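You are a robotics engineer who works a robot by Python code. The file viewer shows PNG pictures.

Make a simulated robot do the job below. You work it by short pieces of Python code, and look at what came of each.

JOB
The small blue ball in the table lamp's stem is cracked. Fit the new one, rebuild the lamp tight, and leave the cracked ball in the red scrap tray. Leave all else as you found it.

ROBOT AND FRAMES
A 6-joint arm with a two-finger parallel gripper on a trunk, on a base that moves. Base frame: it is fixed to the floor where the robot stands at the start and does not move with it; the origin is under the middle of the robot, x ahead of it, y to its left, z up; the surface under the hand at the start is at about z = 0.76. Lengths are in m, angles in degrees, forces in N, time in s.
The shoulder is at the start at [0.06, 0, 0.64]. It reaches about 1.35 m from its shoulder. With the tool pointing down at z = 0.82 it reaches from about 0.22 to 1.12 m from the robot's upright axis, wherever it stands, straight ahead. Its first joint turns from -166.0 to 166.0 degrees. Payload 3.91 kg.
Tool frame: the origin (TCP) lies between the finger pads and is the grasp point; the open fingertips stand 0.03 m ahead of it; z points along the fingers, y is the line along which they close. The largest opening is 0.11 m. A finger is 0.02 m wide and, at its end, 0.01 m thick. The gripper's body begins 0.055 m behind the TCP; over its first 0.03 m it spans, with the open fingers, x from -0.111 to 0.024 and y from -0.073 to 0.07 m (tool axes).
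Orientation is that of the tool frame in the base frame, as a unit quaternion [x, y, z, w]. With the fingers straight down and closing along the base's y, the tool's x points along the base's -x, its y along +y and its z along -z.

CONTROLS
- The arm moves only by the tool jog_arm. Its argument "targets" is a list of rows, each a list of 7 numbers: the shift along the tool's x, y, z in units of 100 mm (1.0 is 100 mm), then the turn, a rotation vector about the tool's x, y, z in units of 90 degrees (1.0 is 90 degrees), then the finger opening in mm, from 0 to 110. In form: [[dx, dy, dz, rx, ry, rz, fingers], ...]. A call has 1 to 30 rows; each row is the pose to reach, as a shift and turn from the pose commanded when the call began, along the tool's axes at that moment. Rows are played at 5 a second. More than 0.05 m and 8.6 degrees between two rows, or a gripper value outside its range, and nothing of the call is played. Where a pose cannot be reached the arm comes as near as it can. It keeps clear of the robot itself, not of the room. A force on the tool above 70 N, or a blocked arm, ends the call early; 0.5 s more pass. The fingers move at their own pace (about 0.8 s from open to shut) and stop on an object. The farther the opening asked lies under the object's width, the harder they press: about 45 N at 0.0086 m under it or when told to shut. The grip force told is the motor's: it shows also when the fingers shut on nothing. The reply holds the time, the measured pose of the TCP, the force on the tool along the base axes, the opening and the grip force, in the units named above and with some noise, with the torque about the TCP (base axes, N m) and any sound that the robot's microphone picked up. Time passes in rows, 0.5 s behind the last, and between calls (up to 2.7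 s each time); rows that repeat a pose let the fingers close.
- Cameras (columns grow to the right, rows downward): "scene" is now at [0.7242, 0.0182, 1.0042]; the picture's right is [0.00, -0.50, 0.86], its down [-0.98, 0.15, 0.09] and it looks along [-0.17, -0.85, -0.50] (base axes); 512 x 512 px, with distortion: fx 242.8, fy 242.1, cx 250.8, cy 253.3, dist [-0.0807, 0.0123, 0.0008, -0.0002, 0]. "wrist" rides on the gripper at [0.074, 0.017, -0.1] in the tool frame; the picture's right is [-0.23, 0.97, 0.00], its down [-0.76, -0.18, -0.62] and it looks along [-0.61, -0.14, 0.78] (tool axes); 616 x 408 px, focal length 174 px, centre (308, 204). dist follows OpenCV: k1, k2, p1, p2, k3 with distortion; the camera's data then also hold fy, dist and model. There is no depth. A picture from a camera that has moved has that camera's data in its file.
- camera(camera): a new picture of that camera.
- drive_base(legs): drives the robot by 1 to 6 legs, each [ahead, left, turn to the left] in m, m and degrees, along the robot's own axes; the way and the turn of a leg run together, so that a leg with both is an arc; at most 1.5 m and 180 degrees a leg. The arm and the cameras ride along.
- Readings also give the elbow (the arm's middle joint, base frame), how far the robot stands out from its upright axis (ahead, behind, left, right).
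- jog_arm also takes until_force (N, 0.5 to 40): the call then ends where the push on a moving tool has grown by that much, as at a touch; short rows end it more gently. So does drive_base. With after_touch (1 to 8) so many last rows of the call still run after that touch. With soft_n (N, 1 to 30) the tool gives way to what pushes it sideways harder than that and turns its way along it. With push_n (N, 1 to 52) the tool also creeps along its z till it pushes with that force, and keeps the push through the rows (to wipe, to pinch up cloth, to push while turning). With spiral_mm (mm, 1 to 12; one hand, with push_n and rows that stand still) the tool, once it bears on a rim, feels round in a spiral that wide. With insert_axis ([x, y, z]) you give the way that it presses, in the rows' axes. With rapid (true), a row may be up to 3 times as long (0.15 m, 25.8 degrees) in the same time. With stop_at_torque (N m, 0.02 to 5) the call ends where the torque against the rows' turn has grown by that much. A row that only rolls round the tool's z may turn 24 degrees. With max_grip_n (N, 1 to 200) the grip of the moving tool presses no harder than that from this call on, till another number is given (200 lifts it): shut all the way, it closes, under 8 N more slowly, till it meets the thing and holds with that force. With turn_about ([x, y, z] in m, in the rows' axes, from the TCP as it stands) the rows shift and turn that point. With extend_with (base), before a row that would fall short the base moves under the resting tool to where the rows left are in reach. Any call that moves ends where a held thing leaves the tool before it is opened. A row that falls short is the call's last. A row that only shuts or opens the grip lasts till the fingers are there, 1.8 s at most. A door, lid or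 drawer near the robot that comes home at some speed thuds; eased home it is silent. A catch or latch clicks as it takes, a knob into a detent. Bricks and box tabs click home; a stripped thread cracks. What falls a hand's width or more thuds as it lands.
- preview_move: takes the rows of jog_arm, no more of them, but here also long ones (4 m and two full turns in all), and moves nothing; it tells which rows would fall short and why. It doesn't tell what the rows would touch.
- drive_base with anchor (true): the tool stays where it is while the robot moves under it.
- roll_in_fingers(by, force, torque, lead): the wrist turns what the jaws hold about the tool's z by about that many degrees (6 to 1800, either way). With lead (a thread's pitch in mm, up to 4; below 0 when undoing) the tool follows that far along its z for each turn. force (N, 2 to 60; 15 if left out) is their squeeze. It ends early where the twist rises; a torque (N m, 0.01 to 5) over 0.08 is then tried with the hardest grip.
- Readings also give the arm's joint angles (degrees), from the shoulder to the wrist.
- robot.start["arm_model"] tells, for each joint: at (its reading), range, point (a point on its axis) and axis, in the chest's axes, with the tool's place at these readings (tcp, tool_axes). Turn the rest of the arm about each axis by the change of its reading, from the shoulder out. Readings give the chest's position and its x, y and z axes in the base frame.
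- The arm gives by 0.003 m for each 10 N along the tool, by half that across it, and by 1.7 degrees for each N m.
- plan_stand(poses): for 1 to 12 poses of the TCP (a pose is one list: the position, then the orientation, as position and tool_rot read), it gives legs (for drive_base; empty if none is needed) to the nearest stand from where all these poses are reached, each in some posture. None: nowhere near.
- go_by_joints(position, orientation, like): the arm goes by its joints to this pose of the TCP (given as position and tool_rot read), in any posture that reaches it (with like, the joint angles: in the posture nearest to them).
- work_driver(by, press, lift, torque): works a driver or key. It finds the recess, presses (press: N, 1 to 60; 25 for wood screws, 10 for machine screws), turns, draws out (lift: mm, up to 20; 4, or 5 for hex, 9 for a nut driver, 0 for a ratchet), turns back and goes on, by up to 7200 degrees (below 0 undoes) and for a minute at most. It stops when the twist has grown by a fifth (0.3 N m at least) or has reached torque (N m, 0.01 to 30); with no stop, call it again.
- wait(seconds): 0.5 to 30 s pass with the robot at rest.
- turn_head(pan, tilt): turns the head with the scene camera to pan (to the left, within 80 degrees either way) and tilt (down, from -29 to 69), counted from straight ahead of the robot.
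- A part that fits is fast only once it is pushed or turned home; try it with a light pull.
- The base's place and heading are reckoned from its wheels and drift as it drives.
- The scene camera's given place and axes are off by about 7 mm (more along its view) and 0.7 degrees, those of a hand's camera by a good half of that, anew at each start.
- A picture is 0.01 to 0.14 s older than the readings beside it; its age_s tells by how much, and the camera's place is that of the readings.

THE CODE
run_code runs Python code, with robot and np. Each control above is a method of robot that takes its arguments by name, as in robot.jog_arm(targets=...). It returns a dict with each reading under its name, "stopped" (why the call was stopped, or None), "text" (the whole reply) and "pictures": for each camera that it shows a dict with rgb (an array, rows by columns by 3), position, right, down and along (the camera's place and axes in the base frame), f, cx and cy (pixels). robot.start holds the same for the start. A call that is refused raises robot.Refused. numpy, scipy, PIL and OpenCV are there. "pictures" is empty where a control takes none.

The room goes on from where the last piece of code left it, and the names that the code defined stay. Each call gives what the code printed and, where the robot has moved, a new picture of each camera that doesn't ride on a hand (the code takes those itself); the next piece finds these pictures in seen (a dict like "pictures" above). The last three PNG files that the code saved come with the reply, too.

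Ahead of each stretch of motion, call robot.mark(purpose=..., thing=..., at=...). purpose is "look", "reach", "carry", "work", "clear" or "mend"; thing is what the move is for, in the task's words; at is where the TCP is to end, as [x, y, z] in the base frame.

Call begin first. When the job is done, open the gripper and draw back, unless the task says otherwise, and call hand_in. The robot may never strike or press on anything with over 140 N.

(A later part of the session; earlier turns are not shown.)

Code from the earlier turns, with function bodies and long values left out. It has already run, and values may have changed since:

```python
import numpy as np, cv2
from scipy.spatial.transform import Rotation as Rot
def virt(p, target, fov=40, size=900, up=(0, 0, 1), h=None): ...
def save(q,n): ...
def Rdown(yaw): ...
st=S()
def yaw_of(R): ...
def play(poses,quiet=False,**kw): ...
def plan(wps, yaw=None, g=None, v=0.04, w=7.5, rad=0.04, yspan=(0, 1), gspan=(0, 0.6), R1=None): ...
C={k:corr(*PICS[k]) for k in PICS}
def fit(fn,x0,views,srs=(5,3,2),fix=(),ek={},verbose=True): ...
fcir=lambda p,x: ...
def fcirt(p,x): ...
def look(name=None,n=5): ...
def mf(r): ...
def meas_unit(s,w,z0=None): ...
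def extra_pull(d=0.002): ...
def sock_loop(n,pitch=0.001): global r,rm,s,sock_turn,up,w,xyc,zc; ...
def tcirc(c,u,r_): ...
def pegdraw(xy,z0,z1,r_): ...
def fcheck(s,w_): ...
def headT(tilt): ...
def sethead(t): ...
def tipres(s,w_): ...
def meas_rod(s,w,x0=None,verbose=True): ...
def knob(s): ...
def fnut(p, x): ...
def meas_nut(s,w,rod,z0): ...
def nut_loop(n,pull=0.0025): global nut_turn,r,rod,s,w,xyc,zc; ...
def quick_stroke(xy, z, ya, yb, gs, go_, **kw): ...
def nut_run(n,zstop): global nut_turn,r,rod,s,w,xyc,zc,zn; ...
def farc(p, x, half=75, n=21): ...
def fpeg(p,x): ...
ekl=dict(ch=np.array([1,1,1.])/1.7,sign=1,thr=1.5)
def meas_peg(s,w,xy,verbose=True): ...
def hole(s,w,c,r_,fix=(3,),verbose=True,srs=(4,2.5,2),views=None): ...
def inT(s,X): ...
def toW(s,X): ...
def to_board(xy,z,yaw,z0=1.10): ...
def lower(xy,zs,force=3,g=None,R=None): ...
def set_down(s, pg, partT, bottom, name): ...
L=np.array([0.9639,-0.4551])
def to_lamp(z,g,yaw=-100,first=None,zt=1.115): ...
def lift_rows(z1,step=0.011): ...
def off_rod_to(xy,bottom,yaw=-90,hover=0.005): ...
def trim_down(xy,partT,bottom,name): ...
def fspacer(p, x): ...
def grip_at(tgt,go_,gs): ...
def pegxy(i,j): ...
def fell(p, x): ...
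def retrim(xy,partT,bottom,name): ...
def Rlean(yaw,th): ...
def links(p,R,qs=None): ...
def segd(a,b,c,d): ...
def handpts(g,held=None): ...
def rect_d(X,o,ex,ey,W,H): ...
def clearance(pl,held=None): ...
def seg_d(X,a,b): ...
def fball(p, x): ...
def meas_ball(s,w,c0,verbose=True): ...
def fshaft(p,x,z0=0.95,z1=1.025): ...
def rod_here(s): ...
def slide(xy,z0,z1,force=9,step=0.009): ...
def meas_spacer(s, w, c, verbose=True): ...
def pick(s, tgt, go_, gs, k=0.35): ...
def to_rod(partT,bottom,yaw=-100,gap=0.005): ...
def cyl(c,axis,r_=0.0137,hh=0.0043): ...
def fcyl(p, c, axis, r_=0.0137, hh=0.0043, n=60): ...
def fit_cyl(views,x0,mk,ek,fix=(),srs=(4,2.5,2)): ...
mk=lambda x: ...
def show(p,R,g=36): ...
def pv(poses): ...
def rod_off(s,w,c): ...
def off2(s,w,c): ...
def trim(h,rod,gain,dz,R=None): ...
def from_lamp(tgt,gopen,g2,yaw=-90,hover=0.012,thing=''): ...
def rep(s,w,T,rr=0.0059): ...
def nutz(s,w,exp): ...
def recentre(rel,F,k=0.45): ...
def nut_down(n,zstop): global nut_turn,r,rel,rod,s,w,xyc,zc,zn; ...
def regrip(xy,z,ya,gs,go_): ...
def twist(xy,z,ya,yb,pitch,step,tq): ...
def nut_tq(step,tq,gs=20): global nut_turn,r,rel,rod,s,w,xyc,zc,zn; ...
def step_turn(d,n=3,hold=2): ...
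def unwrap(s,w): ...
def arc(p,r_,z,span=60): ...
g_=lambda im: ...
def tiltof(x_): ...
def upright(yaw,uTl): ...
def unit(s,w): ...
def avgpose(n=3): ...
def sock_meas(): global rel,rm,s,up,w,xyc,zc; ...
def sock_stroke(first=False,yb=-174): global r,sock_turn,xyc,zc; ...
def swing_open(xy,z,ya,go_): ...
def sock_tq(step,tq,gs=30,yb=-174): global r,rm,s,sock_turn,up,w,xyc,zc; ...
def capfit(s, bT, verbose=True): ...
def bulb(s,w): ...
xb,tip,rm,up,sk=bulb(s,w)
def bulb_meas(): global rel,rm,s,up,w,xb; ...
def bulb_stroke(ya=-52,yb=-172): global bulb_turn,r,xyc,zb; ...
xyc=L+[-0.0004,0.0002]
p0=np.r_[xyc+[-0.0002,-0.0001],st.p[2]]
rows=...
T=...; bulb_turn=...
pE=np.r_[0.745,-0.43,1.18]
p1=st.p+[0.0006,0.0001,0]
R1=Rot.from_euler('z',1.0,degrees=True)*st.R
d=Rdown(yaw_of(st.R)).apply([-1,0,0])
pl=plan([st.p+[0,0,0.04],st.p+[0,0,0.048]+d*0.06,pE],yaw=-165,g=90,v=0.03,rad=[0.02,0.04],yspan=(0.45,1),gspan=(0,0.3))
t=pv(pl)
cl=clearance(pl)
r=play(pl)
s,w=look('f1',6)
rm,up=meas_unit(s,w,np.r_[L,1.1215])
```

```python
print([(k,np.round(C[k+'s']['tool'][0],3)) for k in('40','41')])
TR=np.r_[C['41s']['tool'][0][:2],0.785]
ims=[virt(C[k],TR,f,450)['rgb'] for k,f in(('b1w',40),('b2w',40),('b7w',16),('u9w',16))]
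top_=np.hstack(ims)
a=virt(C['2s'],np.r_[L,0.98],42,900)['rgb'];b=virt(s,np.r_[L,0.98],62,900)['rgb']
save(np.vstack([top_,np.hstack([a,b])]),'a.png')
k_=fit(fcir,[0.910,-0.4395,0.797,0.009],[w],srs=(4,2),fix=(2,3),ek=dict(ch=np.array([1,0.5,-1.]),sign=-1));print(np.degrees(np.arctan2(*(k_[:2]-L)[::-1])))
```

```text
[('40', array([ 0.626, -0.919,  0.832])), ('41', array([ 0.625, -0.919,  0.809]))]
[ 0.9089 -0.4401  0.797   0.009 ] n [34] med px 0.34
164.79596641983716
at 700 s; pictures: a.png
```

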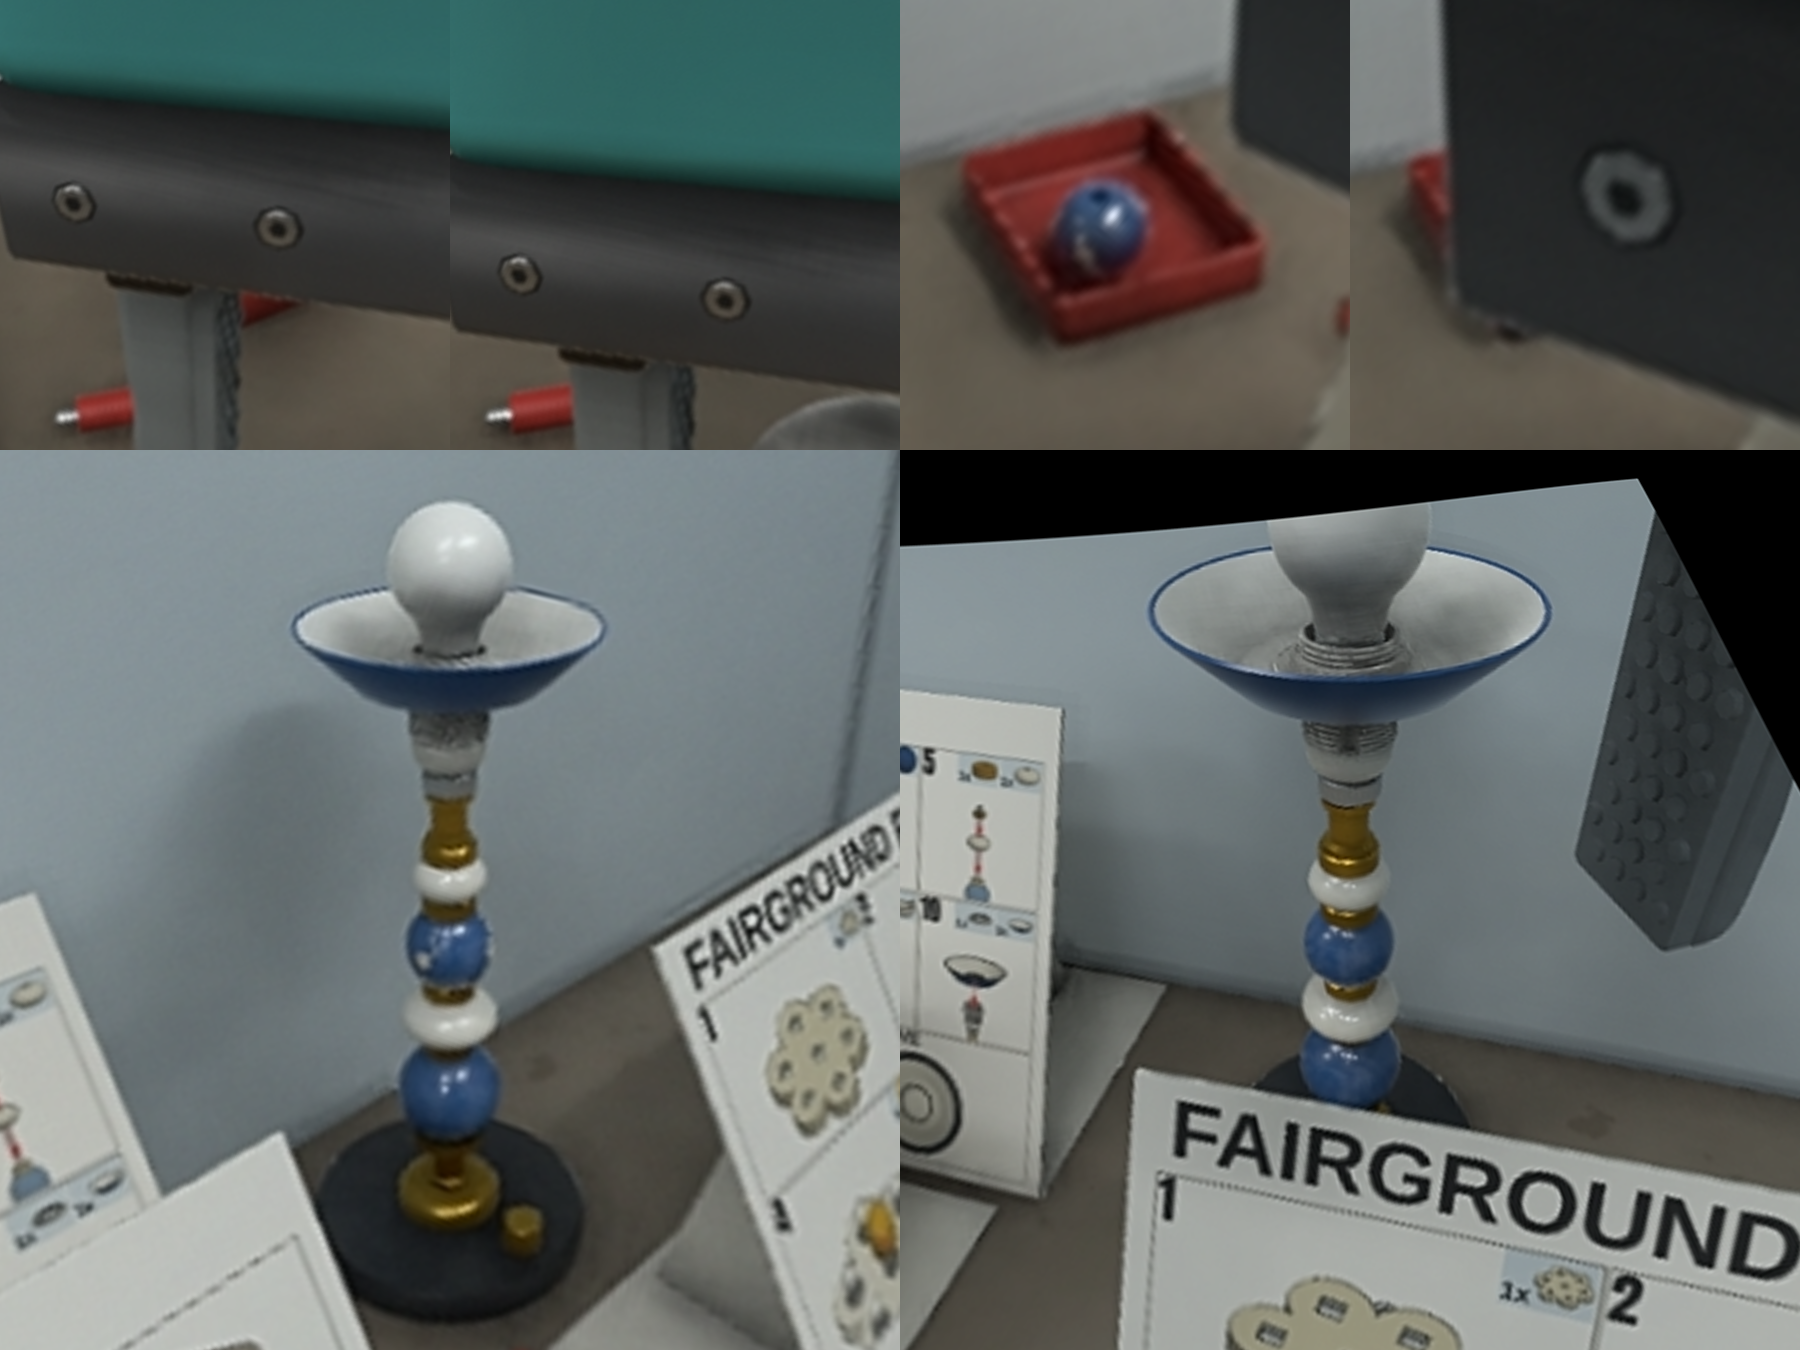

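Request:
hand_in()

```text
Handed in.
```

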